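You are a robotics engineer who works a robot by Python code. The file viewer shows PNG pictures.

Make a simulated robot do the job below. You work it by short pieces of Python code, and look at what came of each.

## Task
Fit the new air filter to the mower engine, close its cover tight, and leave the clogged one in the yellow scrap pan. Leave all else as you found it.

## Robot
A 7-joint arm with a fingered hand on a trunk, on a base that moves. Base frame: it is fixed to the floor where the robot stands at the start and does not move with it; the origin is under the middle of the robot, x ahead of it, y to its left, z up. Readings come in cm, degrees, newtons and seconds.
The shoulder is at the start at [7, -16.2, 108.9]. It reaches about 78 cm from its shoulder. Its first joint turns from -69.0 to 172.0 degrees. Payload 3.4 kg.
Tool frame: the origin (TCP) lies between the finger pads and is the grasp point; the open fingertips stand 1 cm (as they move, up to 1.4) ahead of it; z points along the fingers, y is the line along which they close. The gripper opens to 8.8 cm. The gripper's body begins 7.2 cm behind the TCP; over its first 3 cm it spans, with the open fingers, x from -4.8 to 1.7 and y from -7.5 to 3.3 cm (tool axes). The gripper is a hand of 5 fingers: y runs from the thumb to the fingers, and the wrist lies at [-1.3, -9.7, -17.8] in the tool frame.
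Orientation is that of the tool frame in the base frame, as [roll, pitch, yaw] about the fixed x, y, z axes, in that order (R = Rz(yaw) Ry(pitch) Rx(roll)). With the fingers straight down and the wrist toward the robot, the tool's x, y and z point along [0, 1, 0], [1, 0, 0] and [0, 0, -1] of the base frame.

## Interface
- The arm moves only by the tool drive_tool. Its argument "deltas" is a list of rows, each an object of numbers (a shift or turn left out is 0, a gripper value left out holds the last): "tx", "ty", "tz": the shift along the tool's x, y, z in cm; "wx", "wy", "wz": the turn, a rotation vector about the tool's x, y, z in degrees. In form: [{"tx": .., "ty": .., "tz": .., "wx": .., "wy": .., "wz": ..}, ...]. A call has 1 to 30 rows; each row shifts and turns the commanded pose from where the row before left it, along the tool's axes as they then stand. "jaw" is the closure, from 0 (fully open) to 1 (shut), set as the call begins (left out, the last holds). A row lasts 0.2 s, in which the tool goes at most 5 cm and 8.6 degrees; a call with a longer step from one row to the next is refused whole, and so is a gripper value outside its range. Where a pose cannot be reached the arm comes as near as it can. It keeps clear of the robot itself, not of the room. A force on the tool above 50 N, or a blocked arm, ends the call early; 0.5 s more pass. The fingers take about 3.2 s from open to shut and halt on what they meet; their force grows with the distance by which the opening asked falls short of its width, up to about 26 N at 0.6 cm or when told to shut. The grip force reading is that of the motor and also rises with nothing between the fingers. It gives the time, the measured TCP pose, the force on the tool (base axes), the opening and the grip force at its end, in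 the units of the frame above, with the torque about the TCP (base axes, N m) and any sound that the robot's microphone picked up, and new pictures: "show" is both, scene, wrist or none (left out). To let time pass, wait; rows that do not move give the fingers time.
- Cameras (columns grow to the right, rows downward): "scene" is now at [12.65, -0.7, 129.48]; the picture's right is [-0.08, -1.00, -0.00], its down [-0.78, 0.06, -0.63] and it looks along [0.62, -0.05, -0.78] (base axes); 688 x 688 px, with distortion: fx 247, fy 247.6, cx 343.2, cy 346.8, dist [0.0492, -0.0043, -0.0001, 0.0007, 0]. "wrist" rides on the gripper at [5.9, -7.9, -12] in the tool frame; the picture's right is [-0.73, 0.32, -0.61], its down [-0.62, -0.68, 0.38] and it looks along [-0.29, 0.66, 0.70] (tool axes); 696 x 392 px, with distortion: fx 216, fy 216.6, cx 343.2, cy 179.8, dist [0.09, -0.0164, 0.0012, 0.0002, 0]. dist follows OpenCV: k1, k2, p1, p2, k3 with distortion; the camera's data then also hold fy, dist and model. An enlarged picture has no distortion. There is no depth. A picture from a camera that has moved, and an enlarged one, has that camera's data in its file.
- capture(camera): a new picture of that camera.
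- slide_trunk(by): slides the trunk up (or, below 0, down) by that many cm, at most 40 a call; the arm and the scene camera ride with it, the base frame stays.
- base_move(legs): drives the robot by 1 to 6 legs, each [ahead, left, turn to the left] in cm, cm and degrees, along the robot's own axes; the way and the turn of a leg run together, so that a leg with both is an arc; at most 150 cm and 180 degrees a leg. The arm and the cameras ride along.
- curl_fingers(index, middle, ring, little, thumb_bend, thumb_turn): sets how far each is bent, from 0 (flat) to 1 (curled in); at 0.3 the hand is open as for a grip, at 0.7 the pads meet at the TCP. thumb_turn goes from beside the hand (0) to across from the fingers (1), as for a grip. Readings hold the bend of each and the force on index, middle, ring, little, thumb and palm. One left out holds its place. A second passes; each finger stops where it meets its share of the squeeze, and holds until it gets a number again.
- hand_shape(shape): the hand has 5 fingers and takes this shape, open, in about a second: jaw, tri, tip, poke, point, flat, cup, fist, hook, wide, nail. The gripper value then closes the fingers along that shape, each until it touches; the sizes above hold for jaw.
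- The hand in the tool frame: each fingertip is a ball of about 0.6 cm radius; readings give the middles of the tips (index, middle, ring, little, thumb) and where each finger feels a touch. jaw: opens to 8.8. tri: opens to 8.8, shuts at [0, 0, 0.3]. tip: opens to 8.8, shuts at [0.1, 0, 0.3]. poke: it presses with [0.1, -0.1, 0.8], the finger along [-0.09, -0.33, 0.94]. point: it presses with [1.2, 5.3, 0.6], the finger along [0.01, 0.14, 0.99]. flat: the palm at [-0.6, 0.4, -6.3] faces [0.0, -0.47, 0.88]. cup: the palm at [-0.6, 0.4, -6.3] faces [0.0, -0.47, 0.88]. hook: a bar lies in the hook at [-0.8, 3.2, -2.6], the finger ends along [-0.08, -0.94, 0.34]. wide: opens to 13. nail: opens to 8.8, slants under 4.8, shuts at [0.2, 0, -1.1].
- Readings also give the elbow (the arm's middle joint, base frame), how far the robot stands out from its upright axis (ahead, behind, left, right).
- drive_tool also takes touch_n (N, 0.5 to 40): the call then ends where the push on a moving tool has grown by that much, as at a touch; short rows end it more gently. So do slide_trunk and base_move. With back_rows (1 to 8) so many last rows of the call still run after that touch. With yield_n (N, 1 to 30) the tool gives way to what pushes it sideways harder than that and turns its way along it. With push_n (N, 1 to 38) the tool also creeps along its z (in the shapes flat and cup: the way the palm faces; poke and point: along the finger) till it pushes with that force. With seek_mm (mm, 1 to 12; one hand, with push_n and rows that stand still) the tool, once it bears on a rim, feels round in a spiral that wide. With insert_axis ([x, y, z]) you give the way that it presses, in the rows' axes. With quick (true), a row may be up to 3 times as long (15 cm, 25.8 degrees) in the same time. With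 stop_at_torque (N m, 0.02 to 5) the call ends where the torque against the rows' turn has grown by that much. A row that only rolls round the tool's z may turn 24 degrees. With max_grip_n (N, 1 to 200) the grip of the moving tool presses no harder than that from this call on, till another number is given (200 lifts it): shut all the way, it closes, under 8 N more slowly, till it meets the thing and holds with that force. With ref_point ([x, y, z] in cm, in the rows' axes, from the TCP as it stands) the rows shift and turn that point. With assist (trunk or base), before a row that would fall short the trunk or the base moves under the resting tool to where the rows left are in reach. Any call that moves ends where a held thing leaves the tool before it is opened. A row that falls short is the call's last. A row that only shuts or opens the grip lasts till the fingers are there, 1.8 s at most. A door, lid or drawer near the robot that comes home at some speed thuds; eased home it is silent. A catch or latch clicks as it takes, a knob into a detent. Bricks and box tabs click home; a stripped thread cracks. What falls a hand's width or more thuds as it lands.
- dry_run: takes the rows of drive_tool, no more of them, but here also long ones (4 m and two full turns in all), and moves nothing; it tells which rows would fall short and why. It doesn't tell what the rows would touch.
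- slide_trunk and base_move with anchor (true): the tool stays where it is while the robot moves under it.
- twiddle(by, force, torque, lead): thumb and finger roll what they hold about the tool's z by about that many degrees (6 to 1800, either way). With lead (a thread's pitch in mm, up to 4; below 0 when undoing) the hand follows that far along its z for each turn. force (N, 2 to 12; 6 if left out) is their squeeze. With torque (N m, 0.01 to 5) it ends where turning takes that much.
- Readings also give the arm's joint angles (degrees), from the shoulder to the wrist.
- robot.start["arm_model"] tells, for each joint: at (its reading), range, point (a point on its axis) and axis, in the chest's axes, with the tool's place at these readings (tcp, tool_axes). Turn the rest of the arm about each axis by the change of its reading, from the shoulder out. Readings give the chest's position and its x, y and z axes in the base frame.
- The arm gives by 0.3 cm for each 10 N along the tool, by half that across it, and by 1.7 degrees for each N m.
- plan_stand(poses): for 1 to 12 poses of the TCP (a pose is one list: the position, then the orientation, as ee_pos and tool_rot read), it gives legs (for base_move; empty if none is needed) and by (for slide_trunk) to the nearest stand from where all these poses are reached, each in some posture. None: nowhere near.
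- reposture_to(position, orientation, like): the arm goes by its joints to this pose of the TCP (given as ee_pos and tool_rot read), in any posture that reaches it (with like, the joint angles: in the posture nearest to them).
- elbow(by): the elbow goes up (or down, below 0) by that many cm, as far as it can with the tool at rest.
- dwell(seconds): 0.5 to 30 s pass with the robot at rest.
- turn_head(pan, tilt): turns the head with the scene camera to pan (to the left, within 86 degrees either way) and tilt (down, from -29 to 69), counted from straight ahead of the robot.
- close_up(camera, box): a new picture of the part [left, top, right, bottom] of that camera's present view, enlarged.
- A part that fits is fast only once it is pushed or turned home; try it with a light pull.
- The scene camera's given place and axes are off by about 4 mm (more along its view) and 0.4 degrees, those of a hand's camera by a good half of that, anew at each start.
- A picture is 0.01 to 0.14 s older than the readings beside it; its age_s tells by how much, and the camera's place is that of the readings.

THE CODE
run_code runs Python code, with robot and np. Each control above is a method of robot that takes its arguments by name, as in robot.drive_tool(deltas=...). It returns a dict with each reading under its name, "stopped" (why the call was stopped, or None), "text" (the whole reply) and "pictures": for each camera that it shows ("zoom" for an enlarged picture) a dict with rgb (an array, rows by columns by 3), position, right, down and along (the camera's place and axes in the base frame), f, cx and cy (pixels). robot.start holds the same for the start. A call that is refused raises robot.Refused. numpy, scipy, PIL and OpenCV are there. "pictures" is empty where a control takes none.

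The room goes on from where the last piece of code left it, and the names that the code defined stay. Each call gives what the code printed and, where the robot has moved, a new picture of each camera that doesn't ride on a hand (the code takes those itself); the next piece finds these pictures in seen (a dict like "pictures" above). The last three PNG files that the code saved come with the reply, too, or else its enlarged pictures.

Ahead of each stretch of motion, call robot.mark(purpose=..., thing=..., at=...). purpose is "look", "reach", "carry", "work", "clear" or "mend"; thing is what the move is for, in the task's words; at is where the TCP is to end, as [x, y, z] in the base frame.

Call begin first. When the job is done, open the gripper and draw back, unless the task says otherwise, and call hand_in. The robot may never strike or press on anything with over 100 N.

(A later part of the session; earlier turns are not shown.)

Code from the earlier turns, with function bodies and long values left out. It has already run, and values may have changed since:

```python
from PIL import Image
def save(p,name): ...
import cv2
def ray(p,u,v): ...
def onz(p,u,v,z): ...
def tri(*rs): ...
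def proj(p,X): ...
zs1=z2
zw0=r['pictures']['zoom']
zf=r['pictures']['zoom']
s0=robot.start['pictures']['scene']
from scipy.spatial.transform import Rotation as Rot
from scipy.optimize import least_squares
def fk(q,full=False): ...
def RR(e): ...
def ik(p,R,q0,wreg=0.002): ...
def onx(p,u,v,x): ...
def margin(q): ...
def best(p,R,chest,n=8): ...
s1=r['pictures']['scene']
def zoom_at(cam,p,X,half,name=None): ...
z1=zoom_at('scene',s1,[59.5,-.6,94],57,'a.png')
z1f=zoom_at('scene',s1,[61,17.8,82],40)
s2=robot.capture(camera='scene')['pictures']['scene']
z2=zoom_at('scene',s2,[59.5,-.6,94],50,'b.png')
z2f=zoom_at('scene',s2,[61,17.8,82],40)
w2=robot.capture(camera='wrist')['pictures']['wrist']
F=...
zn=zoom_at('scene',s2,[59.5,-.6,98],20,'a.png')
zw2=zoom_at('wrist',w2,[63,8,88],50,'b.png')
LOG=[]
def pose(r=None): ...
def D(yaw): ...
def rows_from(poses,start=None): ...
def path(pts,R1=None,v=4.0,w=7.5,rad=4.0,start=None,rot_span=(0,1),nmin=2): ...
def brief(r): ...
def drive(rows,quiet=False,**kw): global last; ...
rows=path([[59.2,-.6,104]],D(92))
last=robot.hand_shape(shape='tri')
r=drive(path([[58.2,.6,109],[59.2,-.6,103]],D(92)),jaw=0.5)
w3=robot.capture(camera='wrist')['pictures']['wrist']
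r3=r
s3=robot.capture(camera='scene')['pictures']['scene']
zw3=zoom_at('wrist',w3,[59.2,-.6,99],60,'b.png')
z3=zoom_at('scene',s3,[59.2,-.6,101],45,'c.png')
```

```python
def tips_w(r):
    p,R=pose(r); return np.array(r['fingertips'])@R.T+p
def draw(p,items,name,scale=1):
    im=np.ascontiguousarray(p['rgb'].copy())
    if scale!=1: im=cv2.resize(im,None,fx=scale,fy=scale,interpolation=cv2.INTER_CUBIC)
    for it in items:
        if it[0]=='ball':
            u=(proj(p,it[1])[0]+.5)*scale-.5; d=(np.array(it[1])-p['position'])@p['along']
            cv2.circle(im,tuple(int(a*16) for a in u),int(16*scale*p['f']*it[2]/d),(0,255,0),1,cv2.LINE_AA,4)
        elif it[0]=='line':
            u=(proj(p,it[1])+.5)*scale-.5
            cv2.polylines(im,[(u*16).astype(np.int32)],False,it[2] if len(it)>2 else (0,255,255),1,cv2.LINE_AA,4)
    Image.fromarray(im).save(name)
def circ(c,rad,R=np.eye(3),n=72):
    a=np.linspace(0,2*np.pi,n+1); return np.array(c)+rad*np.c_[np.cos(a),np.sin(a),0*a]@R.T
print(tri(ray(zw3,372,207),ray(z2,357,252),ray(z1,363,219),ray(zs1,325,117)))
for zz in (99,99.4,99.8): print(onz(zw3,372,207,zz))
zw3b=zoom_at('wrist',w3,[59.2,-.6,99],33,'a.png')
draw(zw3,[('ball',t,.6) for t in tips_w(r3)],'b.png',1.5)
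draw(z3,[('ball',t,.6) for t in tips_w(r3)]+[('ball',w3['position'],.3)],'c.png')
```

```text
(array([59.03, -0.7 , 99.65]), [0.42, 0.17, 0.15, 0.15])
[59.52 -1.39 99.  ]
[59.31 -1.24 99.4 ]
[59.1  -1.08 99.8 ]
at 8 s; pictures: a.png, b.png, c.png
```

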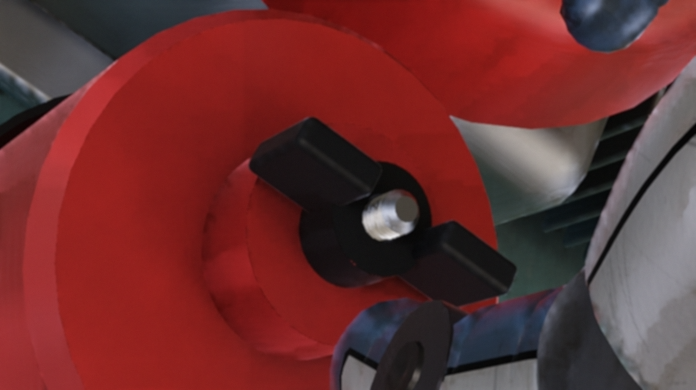

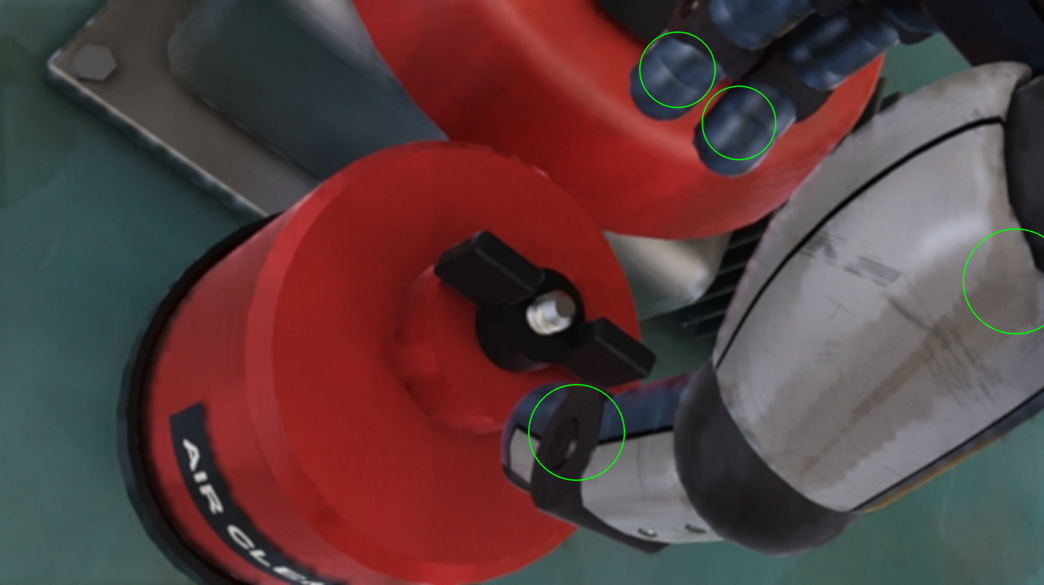

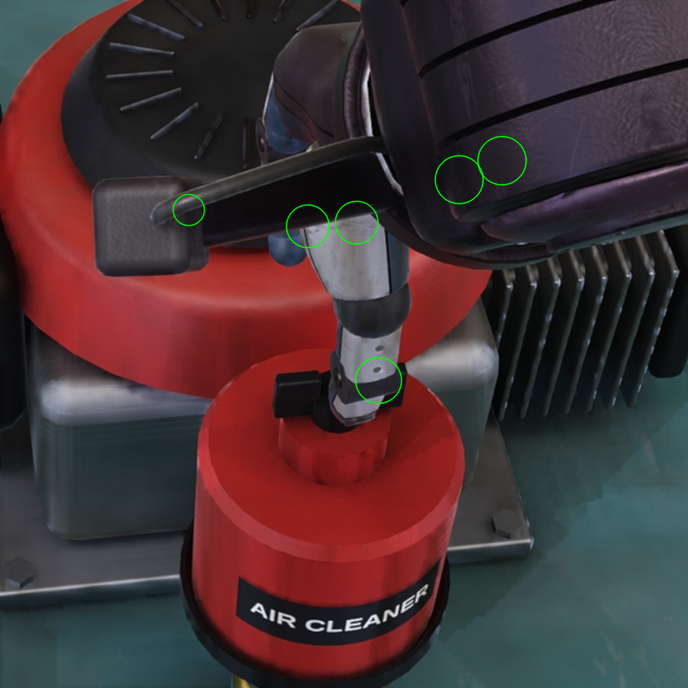

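```python
VIEWS={'s0':('s',zs1),'s1':('s',z1),'s2':('s',z2),'s3':('s',z3),'w0':('w',zw0),'w2':('w',zw2),'w3':('w',zw3)}
OBS=[] # (feature, view group, picture, u, v, sigma_px)
for k,v in F.items():
    if k.startswith('wing'): continue
    for g,p,uv in zip(('s0','s1','s2'),(zs1,z1,z2),v): OBS.append((k,g,p,*uv,1.5))
OBS+=[('stud','s2',zn,359,283,3),('stud','w3',zw3b,406,208,2),
('labelTL','w0',zw0,387,275,1.5),('labelTL','w3',zw3,135,268,1.5),('labelTL','s3',z3,239,576,1.5),('labelTR','s3',z3,439,561,1.5),
('boltL','w0',zw0,293,213,1.5),('boltL','w2',zw2,312,178,1.5),('boltL','w3',zw3,63,41,1.5),('boltL','s3',z3,18,570,1.5),('boltR','s3',z3,507,521,1.5),
('plateL','w0',zw0,279,214,1.5),('plateL','w2',zw2,295,181,1.5),('plateL','w3',zw3,32,41,1.5),
('ftop','s0',zf,321,272,2),('ftop','w0',zw0,215,163.5,1),('ftop','s2',z2f,324.5,294.5,1.5),('ftop','w2',zw2,206,147.5,1),
]
zw3f=zoom_at('wrist',w3,[61,17.5,84],45,'a.png')
def orange_top(p,show=None):
    im=p['rgb'].astype(float); hsv=cv2.cvtColor(p['rgb'],cv2.COLOR_RGB2HSV)
    m=((hsv[...,0]>7)&(hsv[...,0]<20)&(hsv[...,1]>150)&(hsv[...,2]>155)).astype(np.uint8)
    m=cv2.morphologyEx(m,cv2.MORPH_OPEN,np.ones((3,3),np.uint8))
    cs,h=cv2.findContours(m,cv2.RETR_CCOMP,cv2.CHAIN_APPROX_NONE)
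    cs=sorted(cs,key=cv2.contourArea,reverse=True)[:2]
    return [c[:,0].astype(float) for c in cs]
def fitcirc(P):
    A=np.c_[2*P[:,0],2*P[:,1],np.ones(len(P))];s=np.linalg.lstsq(A,(P[:,:2]**2).sum(1),rcond=None)[0]
    rr=np.sqrt(s[2]+s[0]**2+s[1]**2); return s[:2],rr,np.std(np.linalg.norm(P[:,:2]-s[:2],axis=1))
OBS=[o for o in OBS if o[0]!='ftop']
for g,p in (('s0',zf),('s1',z1f),('s2',z2f),('w0',zw0),('w2',zw2),('w3',zw3f)):
    cs=orange_top(p)
    res=[fitcirc(np.array([onz(p,u,v,85) for u,v in c[::3]])) for c in cs]
    print(g,[(a.round(2),round(b,2),round(c,3)) for a,b,c in res])
    OBS.append(('ftop',g,p,*proj(p,np.r_[res[1][0],85])[0],1.0))
```

```text
s0 [(array([60.64, 17.82]), np.float64(2.86), np.float64(0.122)), (array([60.85, 17.83]), np.float64(1.75), np.float64(0.013))]
s1 [(array([60.92, 17.9 ]), np.float64(2.82), np.float64(0.08)), (array([61.06, 17.9 ]), np.float64(1.76), np.float64(0.01))]
s2 [(array([60.92, 17.92]), np.float64(2.8), np.float64(0.059)), (array([61.02, 17.92]), np.float64(1.77), np.float64(0.013))]
w0 [(array([61.42, 17.64]), np.float64(2.79), np.float64(0.048)), (array([61.54, 17.64]), np.float64(1.78), np.float64(0.024))]
w2 [(array([61.54, 17.58]), np.float64(2.77), np.float64(0.035)), (array([61.57, 17.56]), np.float64(1.81), np.float64(0.019))]
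w3 [(array([61.37, 17.42]), np.float64(2.81), np.float64(0.037)), (array([61.41, 17.43]), np.float64(1.77), np.float64(0.009))]
at 8 s; pictures: a.png
```

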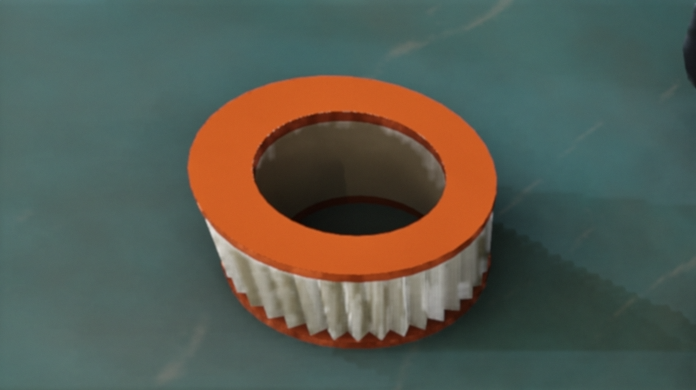

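```python
def camR(p):
    M=np.array([p['right'],p['down'],p['along']]).T; U,_,V=np.linalg.svd(M); return U@V
def corr(p,c,e=np.zeros(6)):
    M=camR(p); q=dict(p); q['position']=np.array(p['position'])+M@(c[:3]+e[:3])
    M2=M@Rot.from_rotvec(np.radians(c[3:]+e[3:])).as_matrix()
    q['right'],q['down'],q['along']=M2.T; return q
TIPOBS=[(0,r3,'s3',z3,288,246,3),(4,r3,'s3',z3,355,405,5),(0,r3,'w3',zw3,668/1.5,82/1.5,3),(1,r3,'w3',zw3,732/1.5,137/1.5,3),(4,r3,'w3',zw3,550/1.5,440/1.5,6)]
PRI=[]
def bundle():
    feats=sorted({o[0] for o in OBS}); gs=sorted({o[1] for o in OBS})
    X0=[tri(*[ray(o[2],o[3],o[4]) for o in OBS if o[0]==f])[0] for f in feats]
    x0=np.r_[np.zeros(13),np.zeros(6*len(gs)),np.ravel(X0)]
    def un(x): return {'s':x[:6],'w':x[6:12]},x[12],dict(zip(gs,x[13:13+6*len(gs)].reshape(-1,6))),dict(zip(feats,x[13+6*len(gs):].reshape(-1,3)))
    def f(x):
        C,ext,E,X=un(x); res=[C['s']/[.4,.4,.6,.4,.4,.4],C['w']/[.22,.22,.3,.25,.25,.25],[(ext-.2)/.2]]
        for g in gs: res.append(E[g]/[.06,.06,.06,.08,.08,.08])
        for k,g,p,u,v,s in OBS: res.append((proj(corr(p,C[g[0]],E[g]),X[k])[0]-[u,v])/s)
        for i,r,g,p,u,v,s in TIPOBS:
            pp,R=pose(r); t=np.array(r['fingertips'][i])+ext*np.array([0,-.2 if i<4 else .1,.98])
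            res.append((proj(corr(p,C[g[0]],E[g]),pp+R@t)[0]-[u,v])/s)
        for k,ax,val,s in PRI: res.append([(X[k][ax]-val)/s])
        return np.concatenate(res)
    s=least_squares(f,x0,loss='soft_l1',f_scale=2); cov=np.linalg.inv(s.jac.T@s.jac); sd=un(np.sqrt(np.diag(cov)))
    C,ext,E,X=un(s.x); print('cost',s.cost,len(s.fun),C,ext)
    for k in X: print(k,X[k],sd[3][k])
    return C,E,X
C,E,X=bundle()
```

```text
cost 13.490819775158272 147 {'s': array([ 0.24, -0.1 , -0.26,  0.26,  0.29,  0.07]), 'w': array([ 0.04, -0.15,  0.11, -0.21,  0.01, -0.1 ])} 0.20985694981349834
boltL [65.89  8.59 81.33] [0.2  0.11 0.3 ]
boltR [ 66.63 -10.46  81.18] [0.26 0.13 0.35]
ftop [61.54 17.44 84.9 ] [0.17 0.12 0.26]
labelTL [56.68  1.85 93.93] [0.14 0.08 0.23]
labelTR [56.71 -4.24 94.07] [0.19 0.09 0.26]
plateL [65.27  9.48 80.67] [0.2  0.11 0.31]
plateLbot [65.14  9.48 79.75] [0.26 0.12 0.36]
stud [59.44 -1.16 99.68] [0.14 0.08 0.23]
at 8 s; pictures: none, as the robot has not moved
```

```python
S=X['stud'].copy()
def cs_(p,g=None): return corr(p,C['s'],E[g] if g else np.zeros(6))
def cw_(p,g=None): return corr(p,C['w'],E[g] if g else np.zeros(6))
def oncyl(p,u,v,c,rad,far=False):
    o,d=ray(p,u,v); a=d[:2]@d[:2]; b=(o[:2]-c[:2])@d[:2]; cc=((o[:2]-c[:2])**2).sum()-rad**2
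    t=(-b+(1 if far else -1)*np.sqrt(max(0,b*b-a*cc)))/a; return o+t*d
def axdist(p,u,v,c):
    o,d=ray(p,u,v); n=np.array([-d[1],d[0]]);n/=np.linalg.norm(n); return (c[:2]-o[:2])@n
p=cs_(zn,'s2')
print('radii hub',axdist(p,297,370,S),axdist(p,412,355,S),'boss',axdist(p,221,420,S),axdist(p,468,390,S),'cover',axdist(p,42,450,S),axdist(p,630,500,S),'stud',axdist(p,334,310,S),axdist(p,380,310,S))
print('hub top',oncyl(p,355,370,S,.75),oncyl(p,357,265,S,.75,True),'hub bot',oncyl(p,352,406,S,.75),'boss top',oncyl(p,342,454,S,1.6),'boss bot',oncyl(p,338,522,S,1.6),'cover top',oncyl(p,325,653,S,3.6),oncyl(p,322,686,S,3.95))
p=cs_(z1,'s1')
print('rim',axdist(p,207,440,S),axdist(p,459,460,S),oncyl(p,325,533,S,4.5),oncyl(p,325,548,S,4.5))
mod=lambda:[('line',circ([*S[:2],z],rad)) for z,rad in ((S[2],.2),(98.85,.75),(97.85,.75),(97.85,1.6),(96.1,1.6),(96.1,3.6))]
draw(cw_(zw3b,'w3'),mod(),'a.png',1.5); draw(cs_(zn,'s2'),mod(),'b.png')
p=cw_(zw3b,'w3');q=cs_(zn,'s2')
print('wing corners',tri(ray(p,298,132),ray(q,217,293)),tri(ray(p,505,287),ray(q,505,270)),tri(ray(p,251,168),ray(q,212,371)))
for uv in ((298,132),(312,117),(505,287),(517,268)): print(onz(p,*uv,99.9))
```

```text
radii hub -0.6492297275104643 0.8259182359971362 boss -1.5863835696490511 1.6270449738454478 cover -3.993415108050997 4.010154947521712 stud -0.26840934693409835 0.3240417779595472
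hub top [58.69 -1.07 98.85] [60.18 -1.3  99.19] hub bot [58.69 -1.1  98.08] boss top [57.87 -0.84 98.15] boss bot [57.86 -0.91 96.65] cover top [55.91 -0.45 96.47] [55.57 -0.38 96.22]
rim -4.37792929948152 4.47385443502857 [55.04 -0.2  89.93] [55.03 -0.28 89.1 ]
wing corners (array([59.2 ,  0.77, 99.98]), [0.03, 0.03]) (array([59.41, -3.05, 99.76]), [0.05, 0.05]) (array([59.04,  0.73, 98.6 ]), [0.02, 0.02])
[59.23  0.78 99.9 ]
[59.52  0.72 99.9 ]
[59.3  -2.94 99.9 ]
[59.65 -2.99 99.9 ]
at 8 s; pictures: a.png, b.png
```

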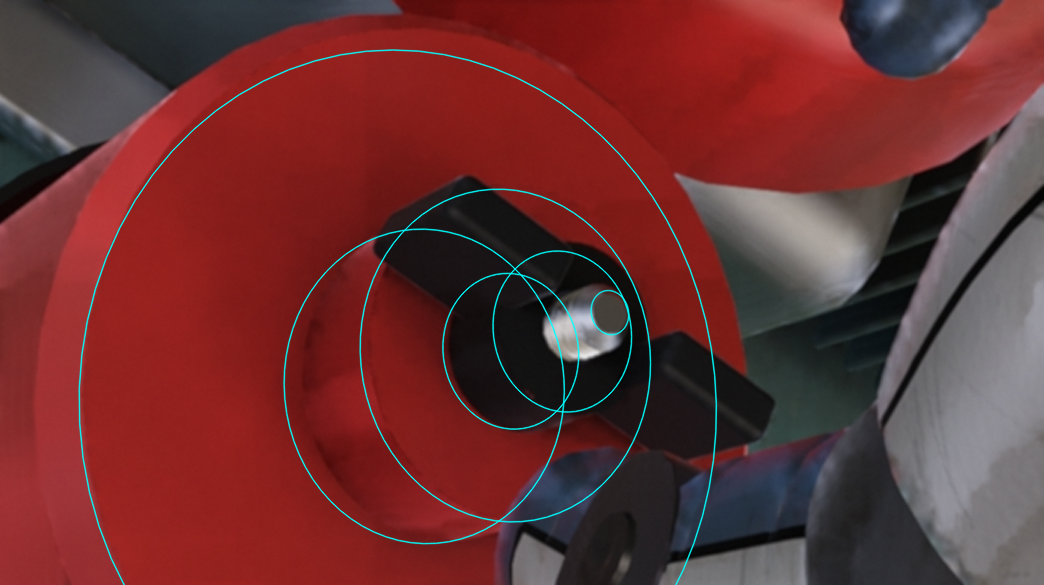

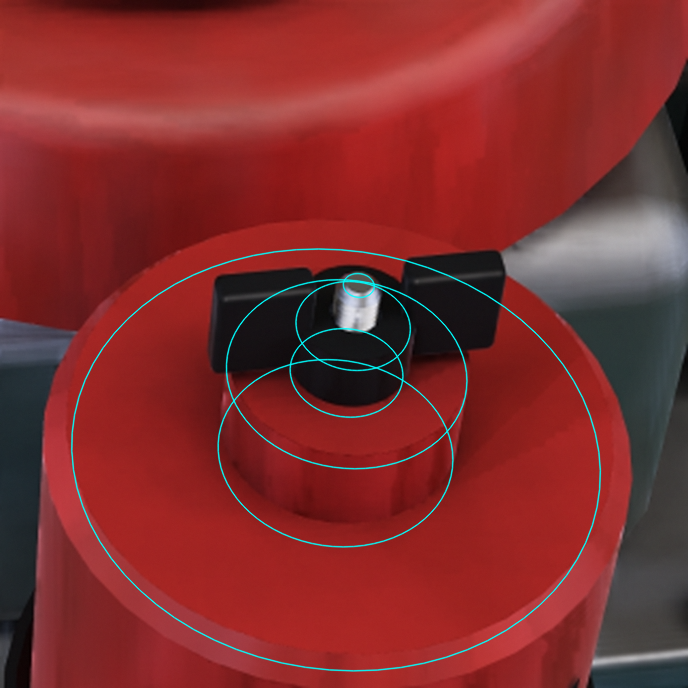

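```python
robot.mark(purpose='reach',thing='wing nut of the air filter cover',at=[59.44,-1.18,99.2])
r=drive(path([[59.44,-1.18,101.5],[59.44,-1.18,99.22]],D(92),v=.8,rad=1),jaw=0.68,touch_n=4); r4=r
print(r['fingertips'])
def look(Xw=None,hw=45,hs=30,names=('a.png','b.png')):
    if Xw is None: Xw=pose()[0]
    w=robot.capture(camera='wrist')['pictures']['wrist']; s=robot.capture(camera='scene')['pictures']['scene']
    return zoom_at('wrist',w,Xw,hw,names[0]),zoom_at('scene',s,Xw,hs,names[1]),w,s
zw4,z4,w4,s4=look(hw=45)
zw4b=zoom_at('wrist',w4,[59.4,0,97],75,'c.png')
print(proj(cw_(zw4),S))
```

```text
t 11.2 pos [59.42, -0.96, 99.04] rot [179.8, -0.1, 91.6] F [0.7, -0.3, 0.5] T [-0.01, -0.01, -0.04] w 2.64 gf 0.0 ff [0.0, 0.0, 0.0, 0.1, 0.0, 0.1] stop None
   > joints allow a turn about the tool's z of: [110.0, -50.0]
[[0.78, 1.95, 0.5], [-0.69, 2.06, 0.38], [-2.15, -0.62, -4.6], [-2.99, -0.71, -5.18], [-0.06, -2.07, 0.25]]
[[376.95 199.61]]
at 11 s; pictures: scene, a.png, b.png, c.png
```

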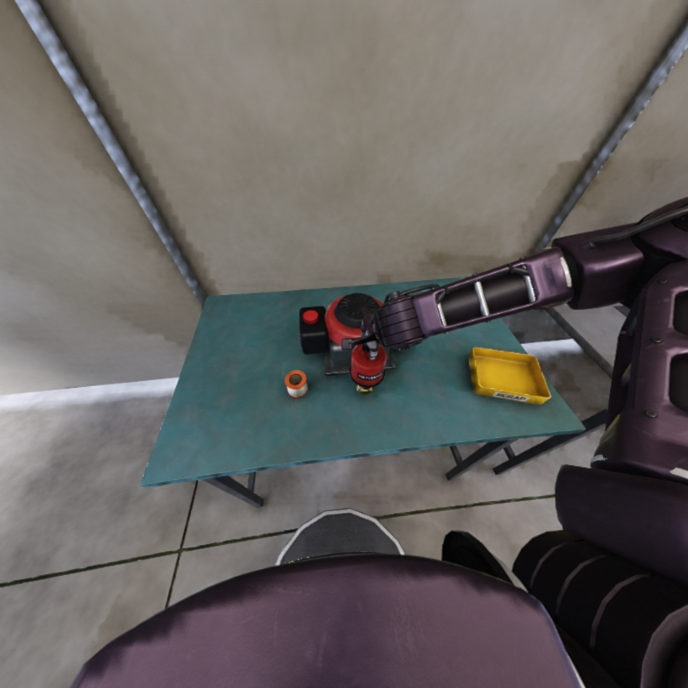

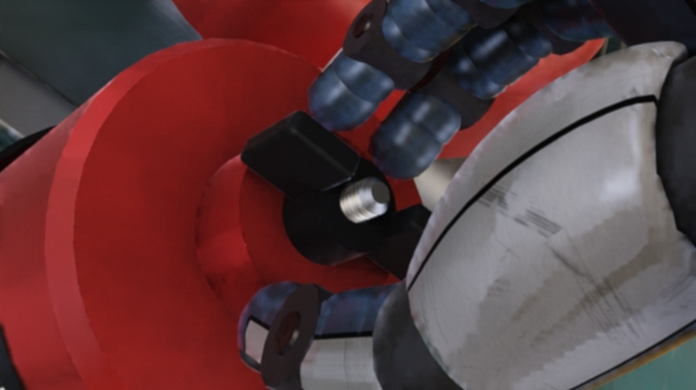

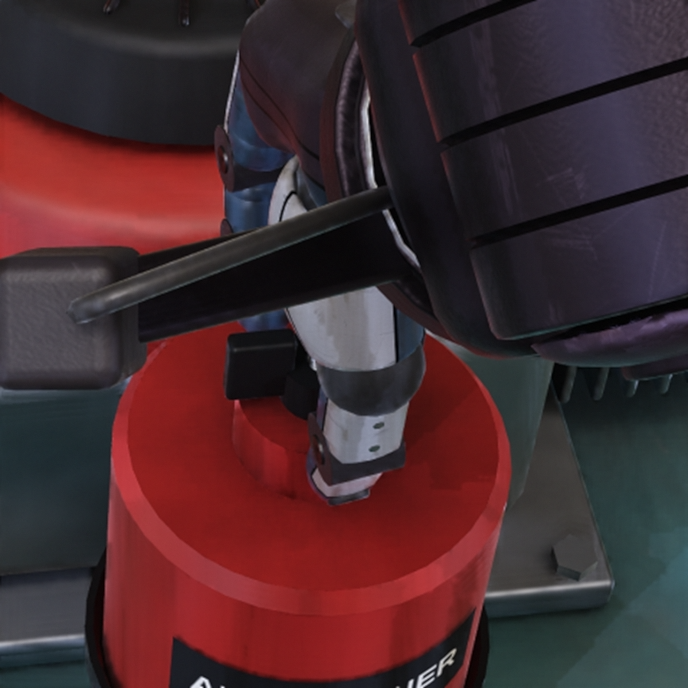

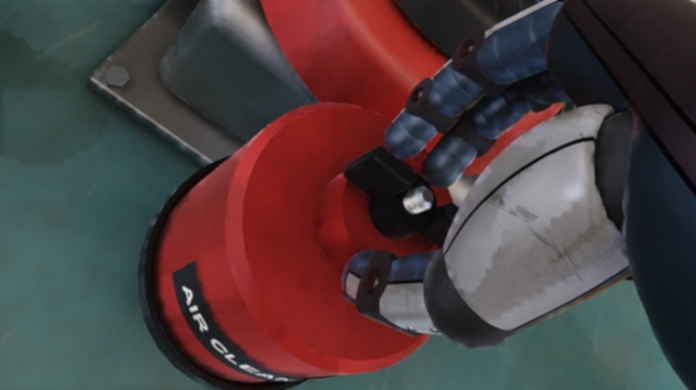

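```python
OBS+=[('stud','w4',zw4,381,192,1.5),('labelTL','w4',zw4b,194,262,1.5),('boltL','w4',zw4b,117,76,1.2),('plateL','w4',zw4b,89,77,1.5),
('labelTL','s4',z4,175,636,2),('boltR','s4',z4,573,553,2)]
C,E,X=bundle(); S=X['stud'].copy()
def true_pose(r,pic,g):
    # tool pose implied by the per-view correction
    a=cw_(pic);b=cw_(pic,g);p,R=pose(r)
    dR=camR(b)@camR(a).T
    return b['position']+dR@(p-a['position']),dR@R
p,R=true_pose(r4,zw4,'w4'); print(p,Rot.from_matrix(R).as_euler('xyz',degrees=True),'stud in tool',R.T@(S-p))
p,R=true_pose(r3,zw3,'w3'); print(p,Rot.from_matrix(R).as_euler('xyz',degrees=True))
mod=lambda:[('line',circ([*S[:2],S[2]+z],rad)) for z,rad in ((0,.2),(-.65,.75),(-1.53,.75),(-1.53,1.6),(-3.1,1.6),(-3.1,3.6))]
draw(cw_(zw4,'w4'),mod(),'a.png',1.5)
draw(cw_(zw4),[('ball',t,.6) for t in tips_w(r4)],'b.png',1.5)
```

```text
cost 15.723626176474292 171 {'s': array([ 0.2 , -0.09, -0.29,  0.3 ,  0.34,  0.07]), 'w': array([ 0.03, -0.09,  0.12, -0.14,  0.02, -0.09])} 0.18646525614618617
boltL [65.95  8.59 81.32] [0.19 0.1  0.29]
boltR [ 66.64 -10.46  81.24] [0.24 0.13 0.34]
ftop [61.57 17.44 84.92] [0.17 0.11 0.25]
labelTL [56.69  1.85 93.98] [0.14 0.08 0.23]
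labelTR [56.71 -4.24 94.11] [0.19 0.09 0.26]
plateL [65.31  9.49 80.69] [0.19 0.11 0.3 ]
plateLbot [65.18  9.47 79.77] [0.26 0.12 0.36]
stud [59.44 -1.15 99.73] [0.14 0.08 0.22]
[59.38 -0.97 99.  ] [179.83  -0.1   91.6 ] stud in tool [-0.18  0.07 -0.73]
[ 59.39  -0.6  103.06] [-179.82   -0.02   92.21]
at 11 s; pictures: a.png, b.png
```

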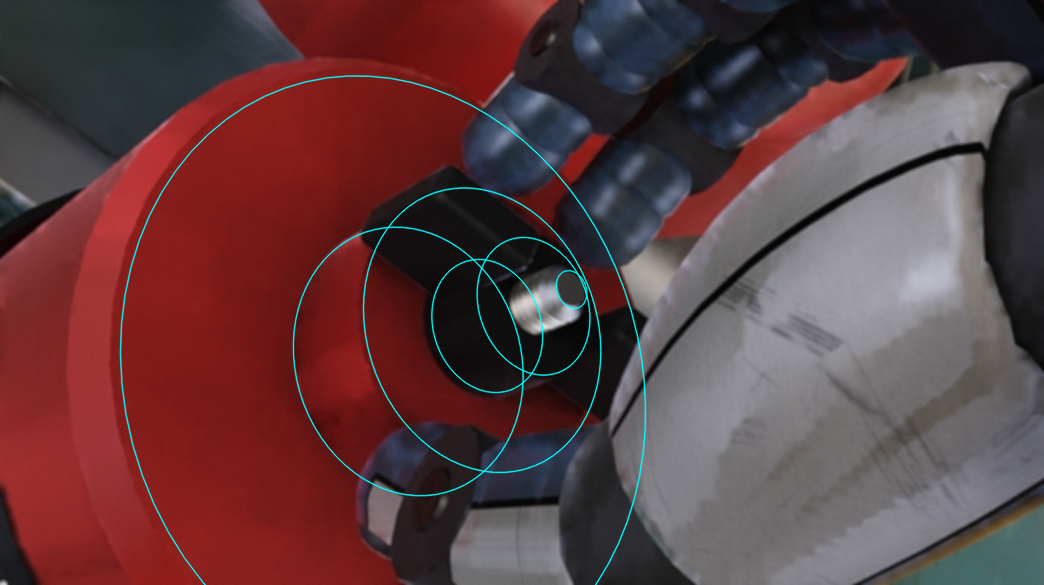

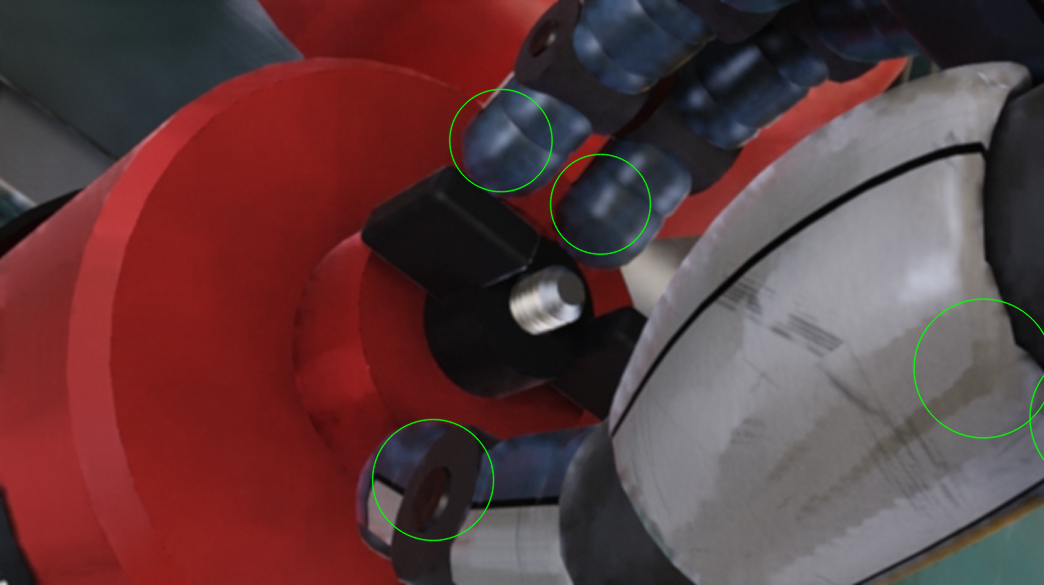

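```python
r=drive([{'tx':-.2,'ty':.03,'tz':-.28},{},{},{},{}],jaw=1,max_grip_n=16); r5=r
print(r['text'])
zw5,z5,w5,s5=look(hw=45)
```

```text
t 12.7 pos [59.45, -1.32, 99.43] rot [179.6, 0.0, 91.6] F [0.6, -2.0, 1.2] T [0.0, -0.14, -0.04] w 0.88 gf 12.0 ff [9.7, 3.4, 0.0, 0.0, 10.0, 0.0] stop None
   > mean force: [1.15, -0.45, 1.09]
   > touch: [[0.6, 1.48, 1.1], [-0.46, 0.42, 0.04], -, -, [0.1, -0.75, 0.19]]
   > joints allow a turn about the tool's z of: [110.0, -40.0]
time: 12.7
ee_pos: [59.45, -1.32, 99.43]
tool_rot: [179.6, 0.0, 91.6]
wrist_force: [0.6, -2.0, 1.2]
mean force: [1.15, -0.45, 1.09]
ft_torque: [0.0, -0.14, -0.04]
grip_width: 0.88
gripper_force: 12.0
shape: tri
bend: [0.61, 0.7, 0.98, 0.99, 0.65, 1.0]
finger forces: [9.7, 3.4, 0.0, 0.0, 10.0, 0.0]
fingertips: [[0.91, 1.34, 0.54], [-0.79, 0.79, 0.13], [-2.11, -0.55, -4.99], [-2.97, -0.67, -5.43], [-0.02, -1.12, 0.23]]
touch: [[0.6, 1.48, 1.1], [-0.46, 0.42, 0.04], -, -, [0.1, -0.75, 0.19]]
joint angles: [111.5, 40.6, -125.1, 129.0, 48.4, -64.6, 100.4]
elbow: [43.92, -25.6, 128.52]
joints allow a turn about the tool's z of: [110.0, -40.0]
trunk travel left (down, up): [-69.6, 24.4]
robot x, y, heading: [13.23, 8.95, -0.3]
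stands out: [50.6, 26.1, 26.1, 42.0]
chest position: [13.17, 8.84, 121.1]
chest axes: [[1.0, -0.0016, -0.0006], [0.0016, 1.0, 0.0018], [0.0006, -0.0018, 1.0]]
head pan, tilt: [-4.7, 51.3]
at 13 s; pictures: scene, a.png, b.png
```

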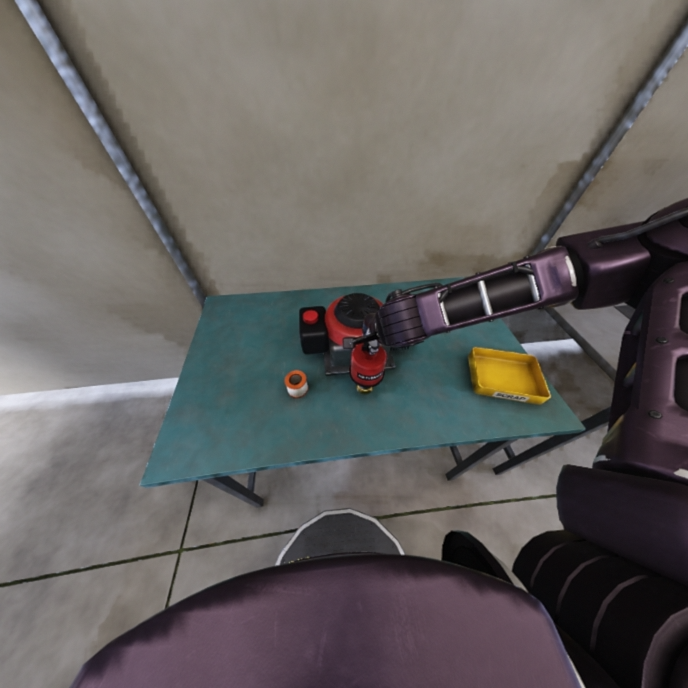

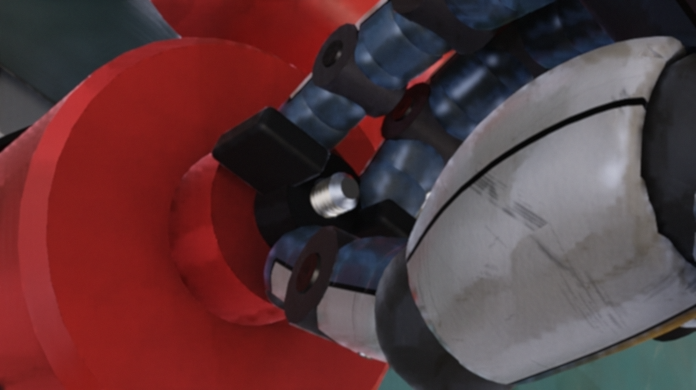

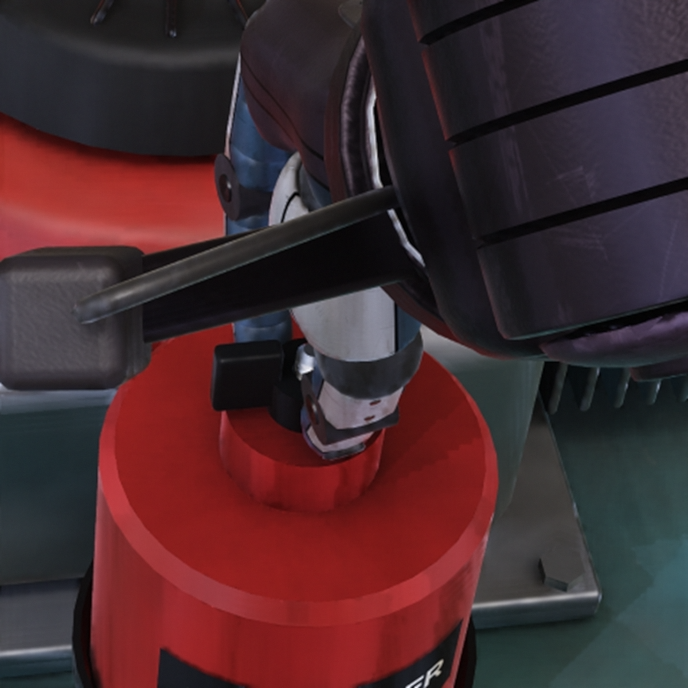

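```python
robot.mark(purpose='work',thing='wing nut of the air filter cover (unscrew)',at=[59.44,-1.18,99.7])
r=drive([{'tx':.1,'tz':-.25},{'wz':-3}]+[{'wz':-7}]*6,stop_at_torque=1.0,max_grip_n=20); r6=r
print(r['fingertips'])
zw6,z6,w6,s6=look(hw=45)
```

```text
t 14.9 pos [59.59, -1.2, 99.52] rot [-179.9, -0.1, 136.6] F [2.2, -0.3, -2.5] T [0.02, -0.05, -0.03] w 0.55 gf 20.0 ff [9.8, 6.9, 0.0, 0.1, 14.4, 0.0] stop None
   > touch: [[0.45, 0.74, 0.33], [-0.83, 0.4, 0.19], -, -, [-0.37, -0.58, 0.17]]
   > joints allow a turn about the tool's z of: [160.0, 0.0]
[[0.53, 1.03, 0.41], [-0.8, 0.63, 0.18], [-2.11, -0.33, -5.48], [-3.1, -0.54, -5.89], [-0.61, -0.79, 0.13]]
at 15 s; pictures: scene, a.png, b.png
```

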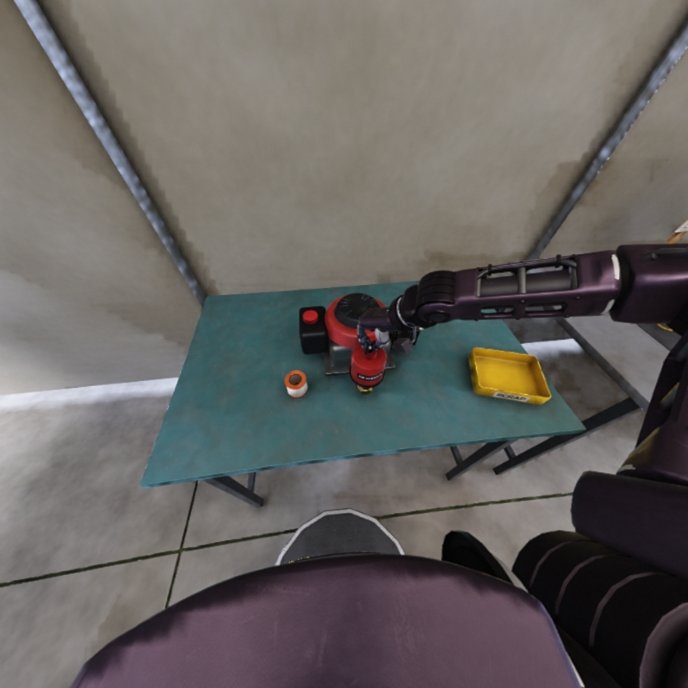

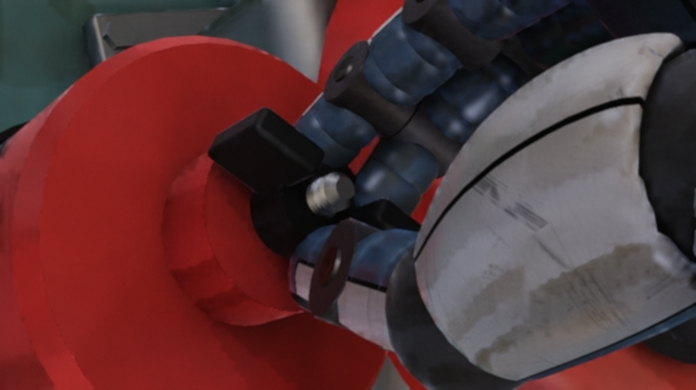

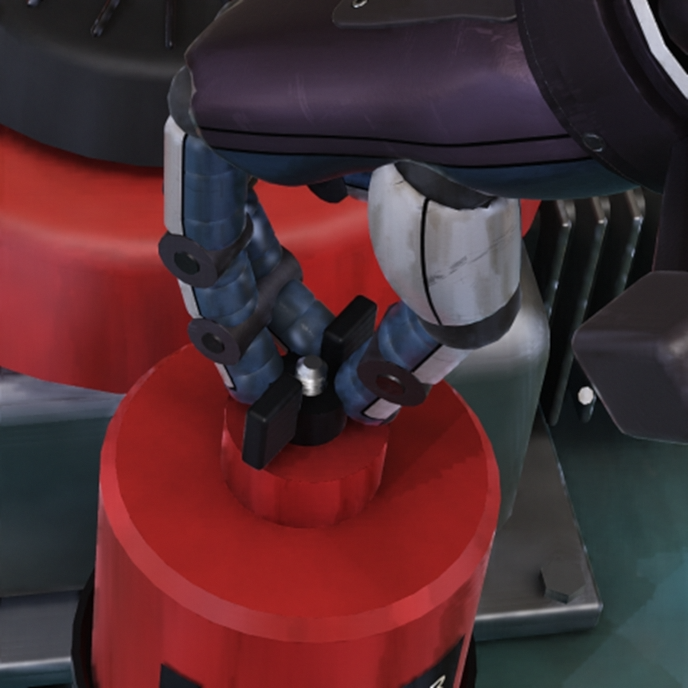

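```python
def turn(yaw1,z1,xy=None,w=15):
    p0,R0=pose(); y0=last['tool_rot'][2]%360
    xy=S[:2] if xy is None else xy
    p1=np.r_[xy,z1]; ang=abs(yaw1-y0)
    for n in range(2,31):
        k=np.arange(n); prof=np.minimum(1,np.minimum((k+.7)/2,(n-k-.3)/2.2)); s=np.cumsum(prof)/prof.sum()
        if prof.max()/prof.sum()*ang<=w: break
    # pure roll rows; shifts from the pose as it reads
    ps=[(p0+(p1-p0)*si,R0@Rot.from_euler('z',-(yaw1-y0)*si,degrees=True).as_matrix()) for si in s]
    rows=rows_from(ps)
    for q in rows: q['wx']=q['wy']=0
    return rows
r=drive(turn(240,99.62,xy=[59.48,-1.17],w=12),stop_at_torque=0.8); r7=r
print(r['fingertips'],r['joint angles'],r['trunk travel left (down, up)'])
zw7,z7,w7,s7=look(hw=45)
zw7b=zoom_at('wrist',w7,[59.4,0,97],110,'c.png')
```

```text
t 17.6 pos [59.41, -0.92, 99.76] rot [179.8, 0.2, -119.7] F [0.8, 4.1, -1.3] T [-0.01, 0.03, -0.02] w 0.52 gf 20.2 ff [16.4, 8.7, 0.0, 0.1, 23.2, 0.0] stop None
   > touch: [[0.35, 0.69, 0.44], [-0.5, 0.46, 0.48], -, -, [-0.68, -0.33, 0.13]]
   > joints allow a turn about the tool's z of: [80.0, -10.0]
[[0.47, 0.92, 0.47], [-0.68, 0.68, 0.28], [-2.11, -0.33, -5.48], [-3.1, -0.54, -5.89], [-0.77, -0.55, -0.09]] [106.3, 25.6, -127.3, 76.8, 148.4, -81.1, -119.7] [-69.6, 24.4]
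at 18 s; pictures: scene, a.png, b.png, c.png
```

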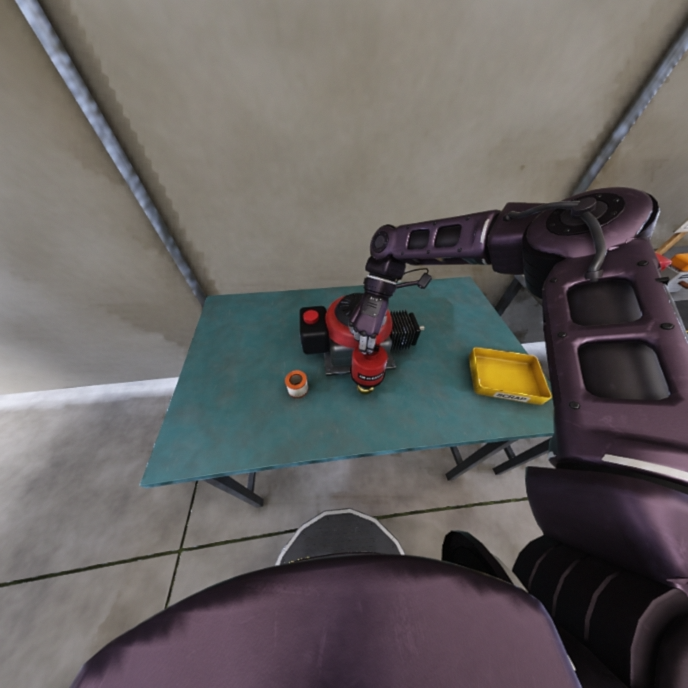

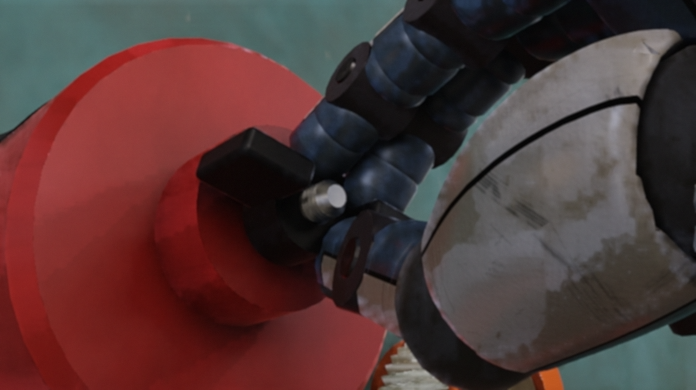

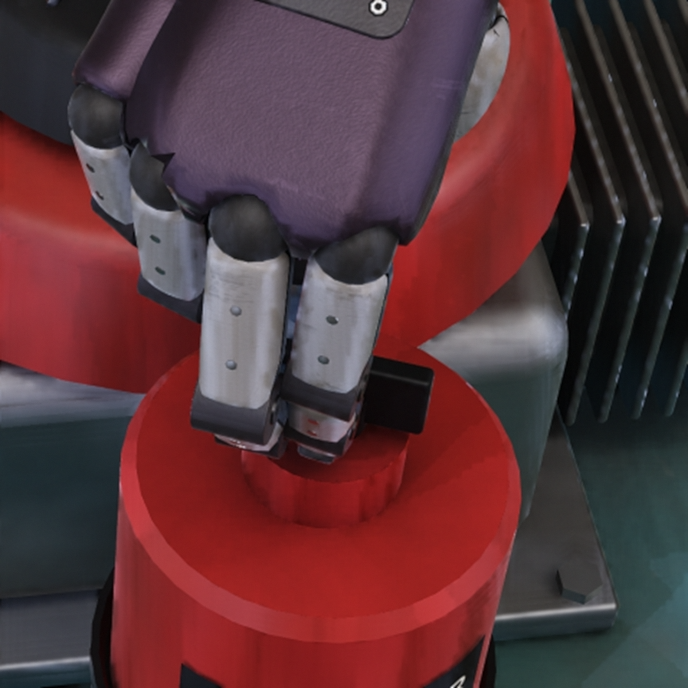

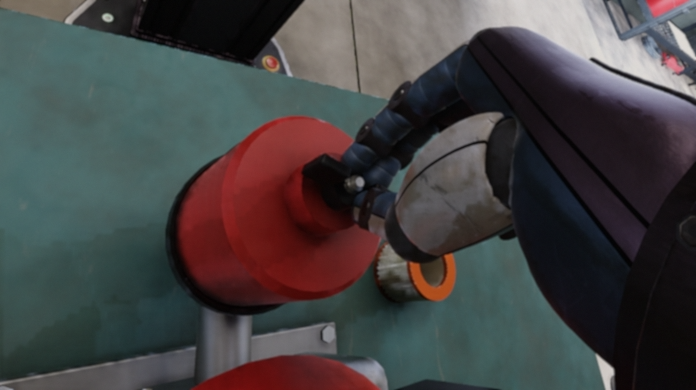

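```python
OBS+=[('stud','w5',zw5,350,188,1.5),('stud','w6',zw6,345,188,1.5),('stud','w7',zw7,336,196,1.5),('boltL','w7',zw7b,328,332,1.2),('plateL','w7',zw7b,335,321,1.5),('stud','s6',z6,311,362,2.5),('boltR','s6',z6,561,577,2.5)]
C,E,X=bundle(); S=X['stud'].copy()
for rr,pic,g in ((r4,zw4,'w4'),(r5,zw5,'w5'),(r6,zw6,'w6'),(r7,zw7,'w7')):
    p,R=true_pose(rr,pic,g); print(g,rr['ee_pos'],p,'stud in tool',R.T@(S-p))
def nutmodel(c,ang,R=None):
    # c: centre of the nut's underside; ang: direction of the wings
    Rz=Rot.from_euler('z',ang,degrees=True).as_matrix() if R is None else R
    c=np.array(c,float); it=[('line',circ(c,.75,Rz)),('line',circ(c+Rz[:,2]*.85,.75,Rz))]
    for s in (1,-1):
        for y in (.2,-.2): it.append(('line',c+np.array([[s*.7,y,.3],[s*1.9,y,.3],[s*1.9,y,1.8],[s*.7,y,1.8],[s*.7,y,.85]])@Rz.T,(255,255,0)))
    return it
draw(cw_(zw4,'w4'),nutmodel(S-[0,0,1.53],92),'a.png',1.5)
draw(cw_(zw7,'w7'),nutmodel(S-[0,0,1.43],255),'b.png',1.5)
draw(cs_(z7),nutmodel(S-[0,0,1.43],255),'c.png')
```

```text
cost 17.32776254065255 209 {'s': array([ 0.2 , -0.08, -0.41,  0.29,  0.3 ,  0.07]), 'w': array([ 0.02, -0.09, -0.04, -0.17, -0.01, -0.12])} 0.20777641235483923
boltL [65.8   8.64 81.46] [0.08 0.08 0.24]
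boltR [ 66.5  -10.38  81.36] [0.19 0.1  0.29]
ftop [61.43 17.48 85.05] [0.08 0.09 0.21]
labelTL [56.58  1.9  94.07] [0.06 0.04 0.18]
labelTR [56.6  -4.19 94.21] [0.14 0.06 0.22]
plateL [65.13  9.54 80.88] [0.09 0.08 0.24]
plateLbot [65.04  9.53 79.9 ] [0.22 0.09 0.32]
stud [59.36 -1.11 99.8 ] [0.04 0.04 0.17]
w4 [59.42, -0.96, 99.04] [59.38 -0.96 99.  ] stud in tool [-0.14 -0.02 -0.79]
w5 [59.45, -1.32, 99.43] [59.45 -1.31 99.42] stud in tool [ 0.2  -0.08 -0.37]
w6 [59.59, -1.2, 99.52] [59.58 -1.23 99.51] stud in tool [ 0.24 -0.06 -0.29]
w7 [59.41, -0.92, 99.76] [59.41 -0.92 99.77] stud in tool [ 0.19 -0.05 -0.03]
at 18 s; pictures: a.png, b.png, c.png
```

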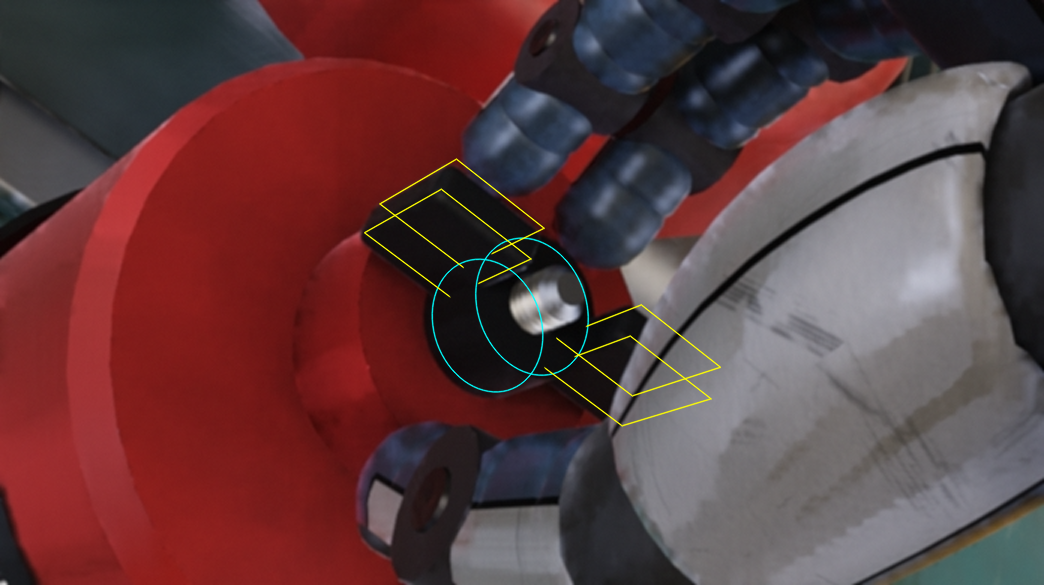

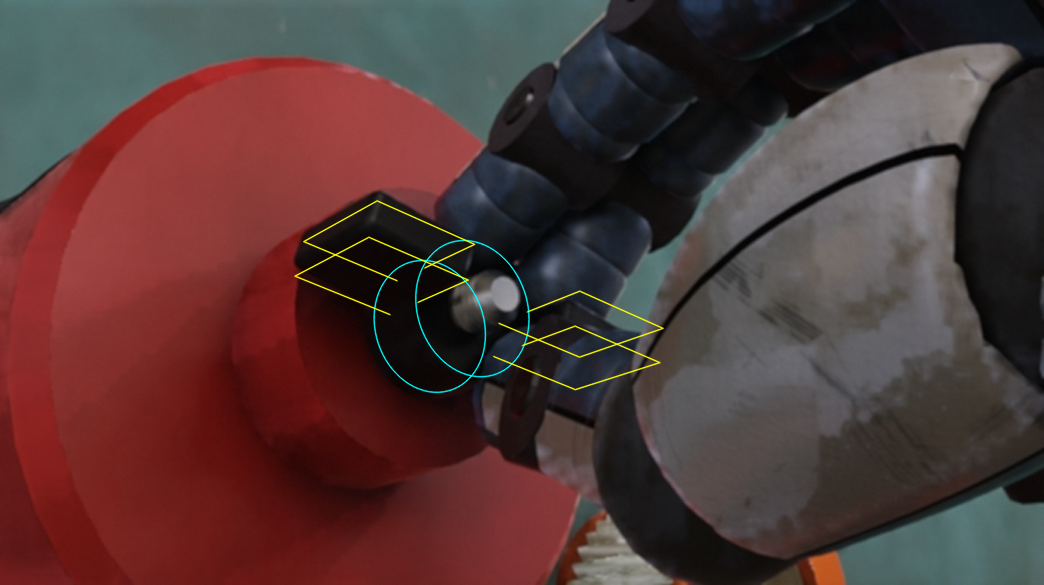

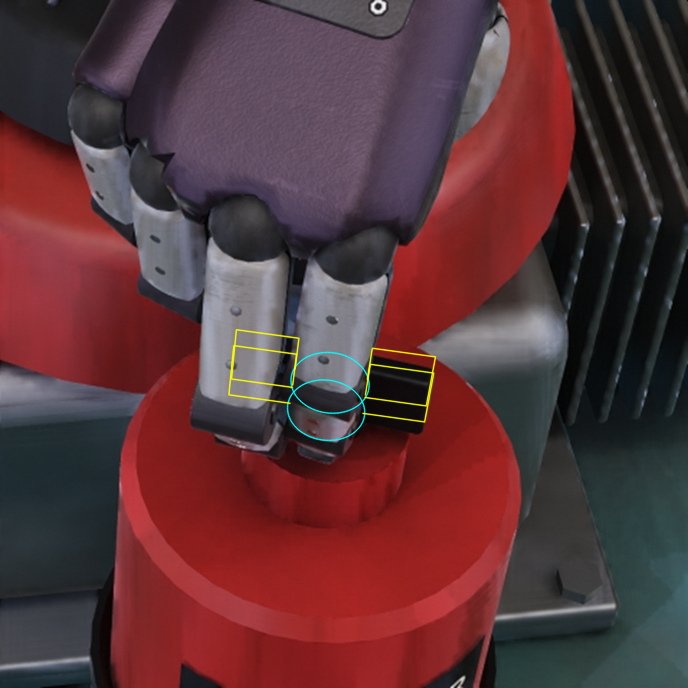

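```python
def rollrows(dyaw,dz=0,w=18,dxy=(0,0)):
    ang=abs(dyaw)
    for n in range(2,31):
        k=np.arange(n); prof=np.minimum(1,np.minimum((k+.7)/2,(n-k-.3)/2.2)); prof/=prof.sum()
        if prof.max()*ang<=w: break
    y=last['tool_rot'][2]; rows=[]
    for a in prof:
        t=D(y).T@np.array([dxy[0]*a,dxy[1]*a,dz*a]); y+=dyaw*a
        rows.append({'tx':float(t[0]),'ty':float(t[1]),'tz':float(t[2]),'wz':float(-dyaw*a)})
    return rows
r=drive([{}]*5+rollrows(-174,-.18,w=20),jaw=.47); r8=r
print(r['fingertips'],r['joint angles'])
zw8,z8,w8,s8=look(hw=45)
draw(cw_(zw8),nutmodel(S-[0,0,1.43],252)+[('line',circ(S,.2))],'c.png',1.5)
```

```text
t 23.2 pos [59.38, -1.08, 99.42] rot [179.8, -0.2, 66.4] F [0.5, -0.5, -0.3] T [0.0, 0.01, 0.01] w 4.61 gf 0.1 ff [0.0, 0.0, 0.0, 0.1, 0.1, 0.1] stop None
   > joints allow a turn about the tool's z of: [90.0, -70.0]
[[0.7, 2.85, 0.35], [-0.69, 2.92, 0.33], [-2.07, -0.62, -4.69], [-3.11, -0.65, -5.33], [0.01, -3.02, 0.22]] [114.4, 29.6, -127.4, 126.3, 58.7, -76.8, 126.2]
at 23 s; pictures: scene, a.png, b.png, c.png
```

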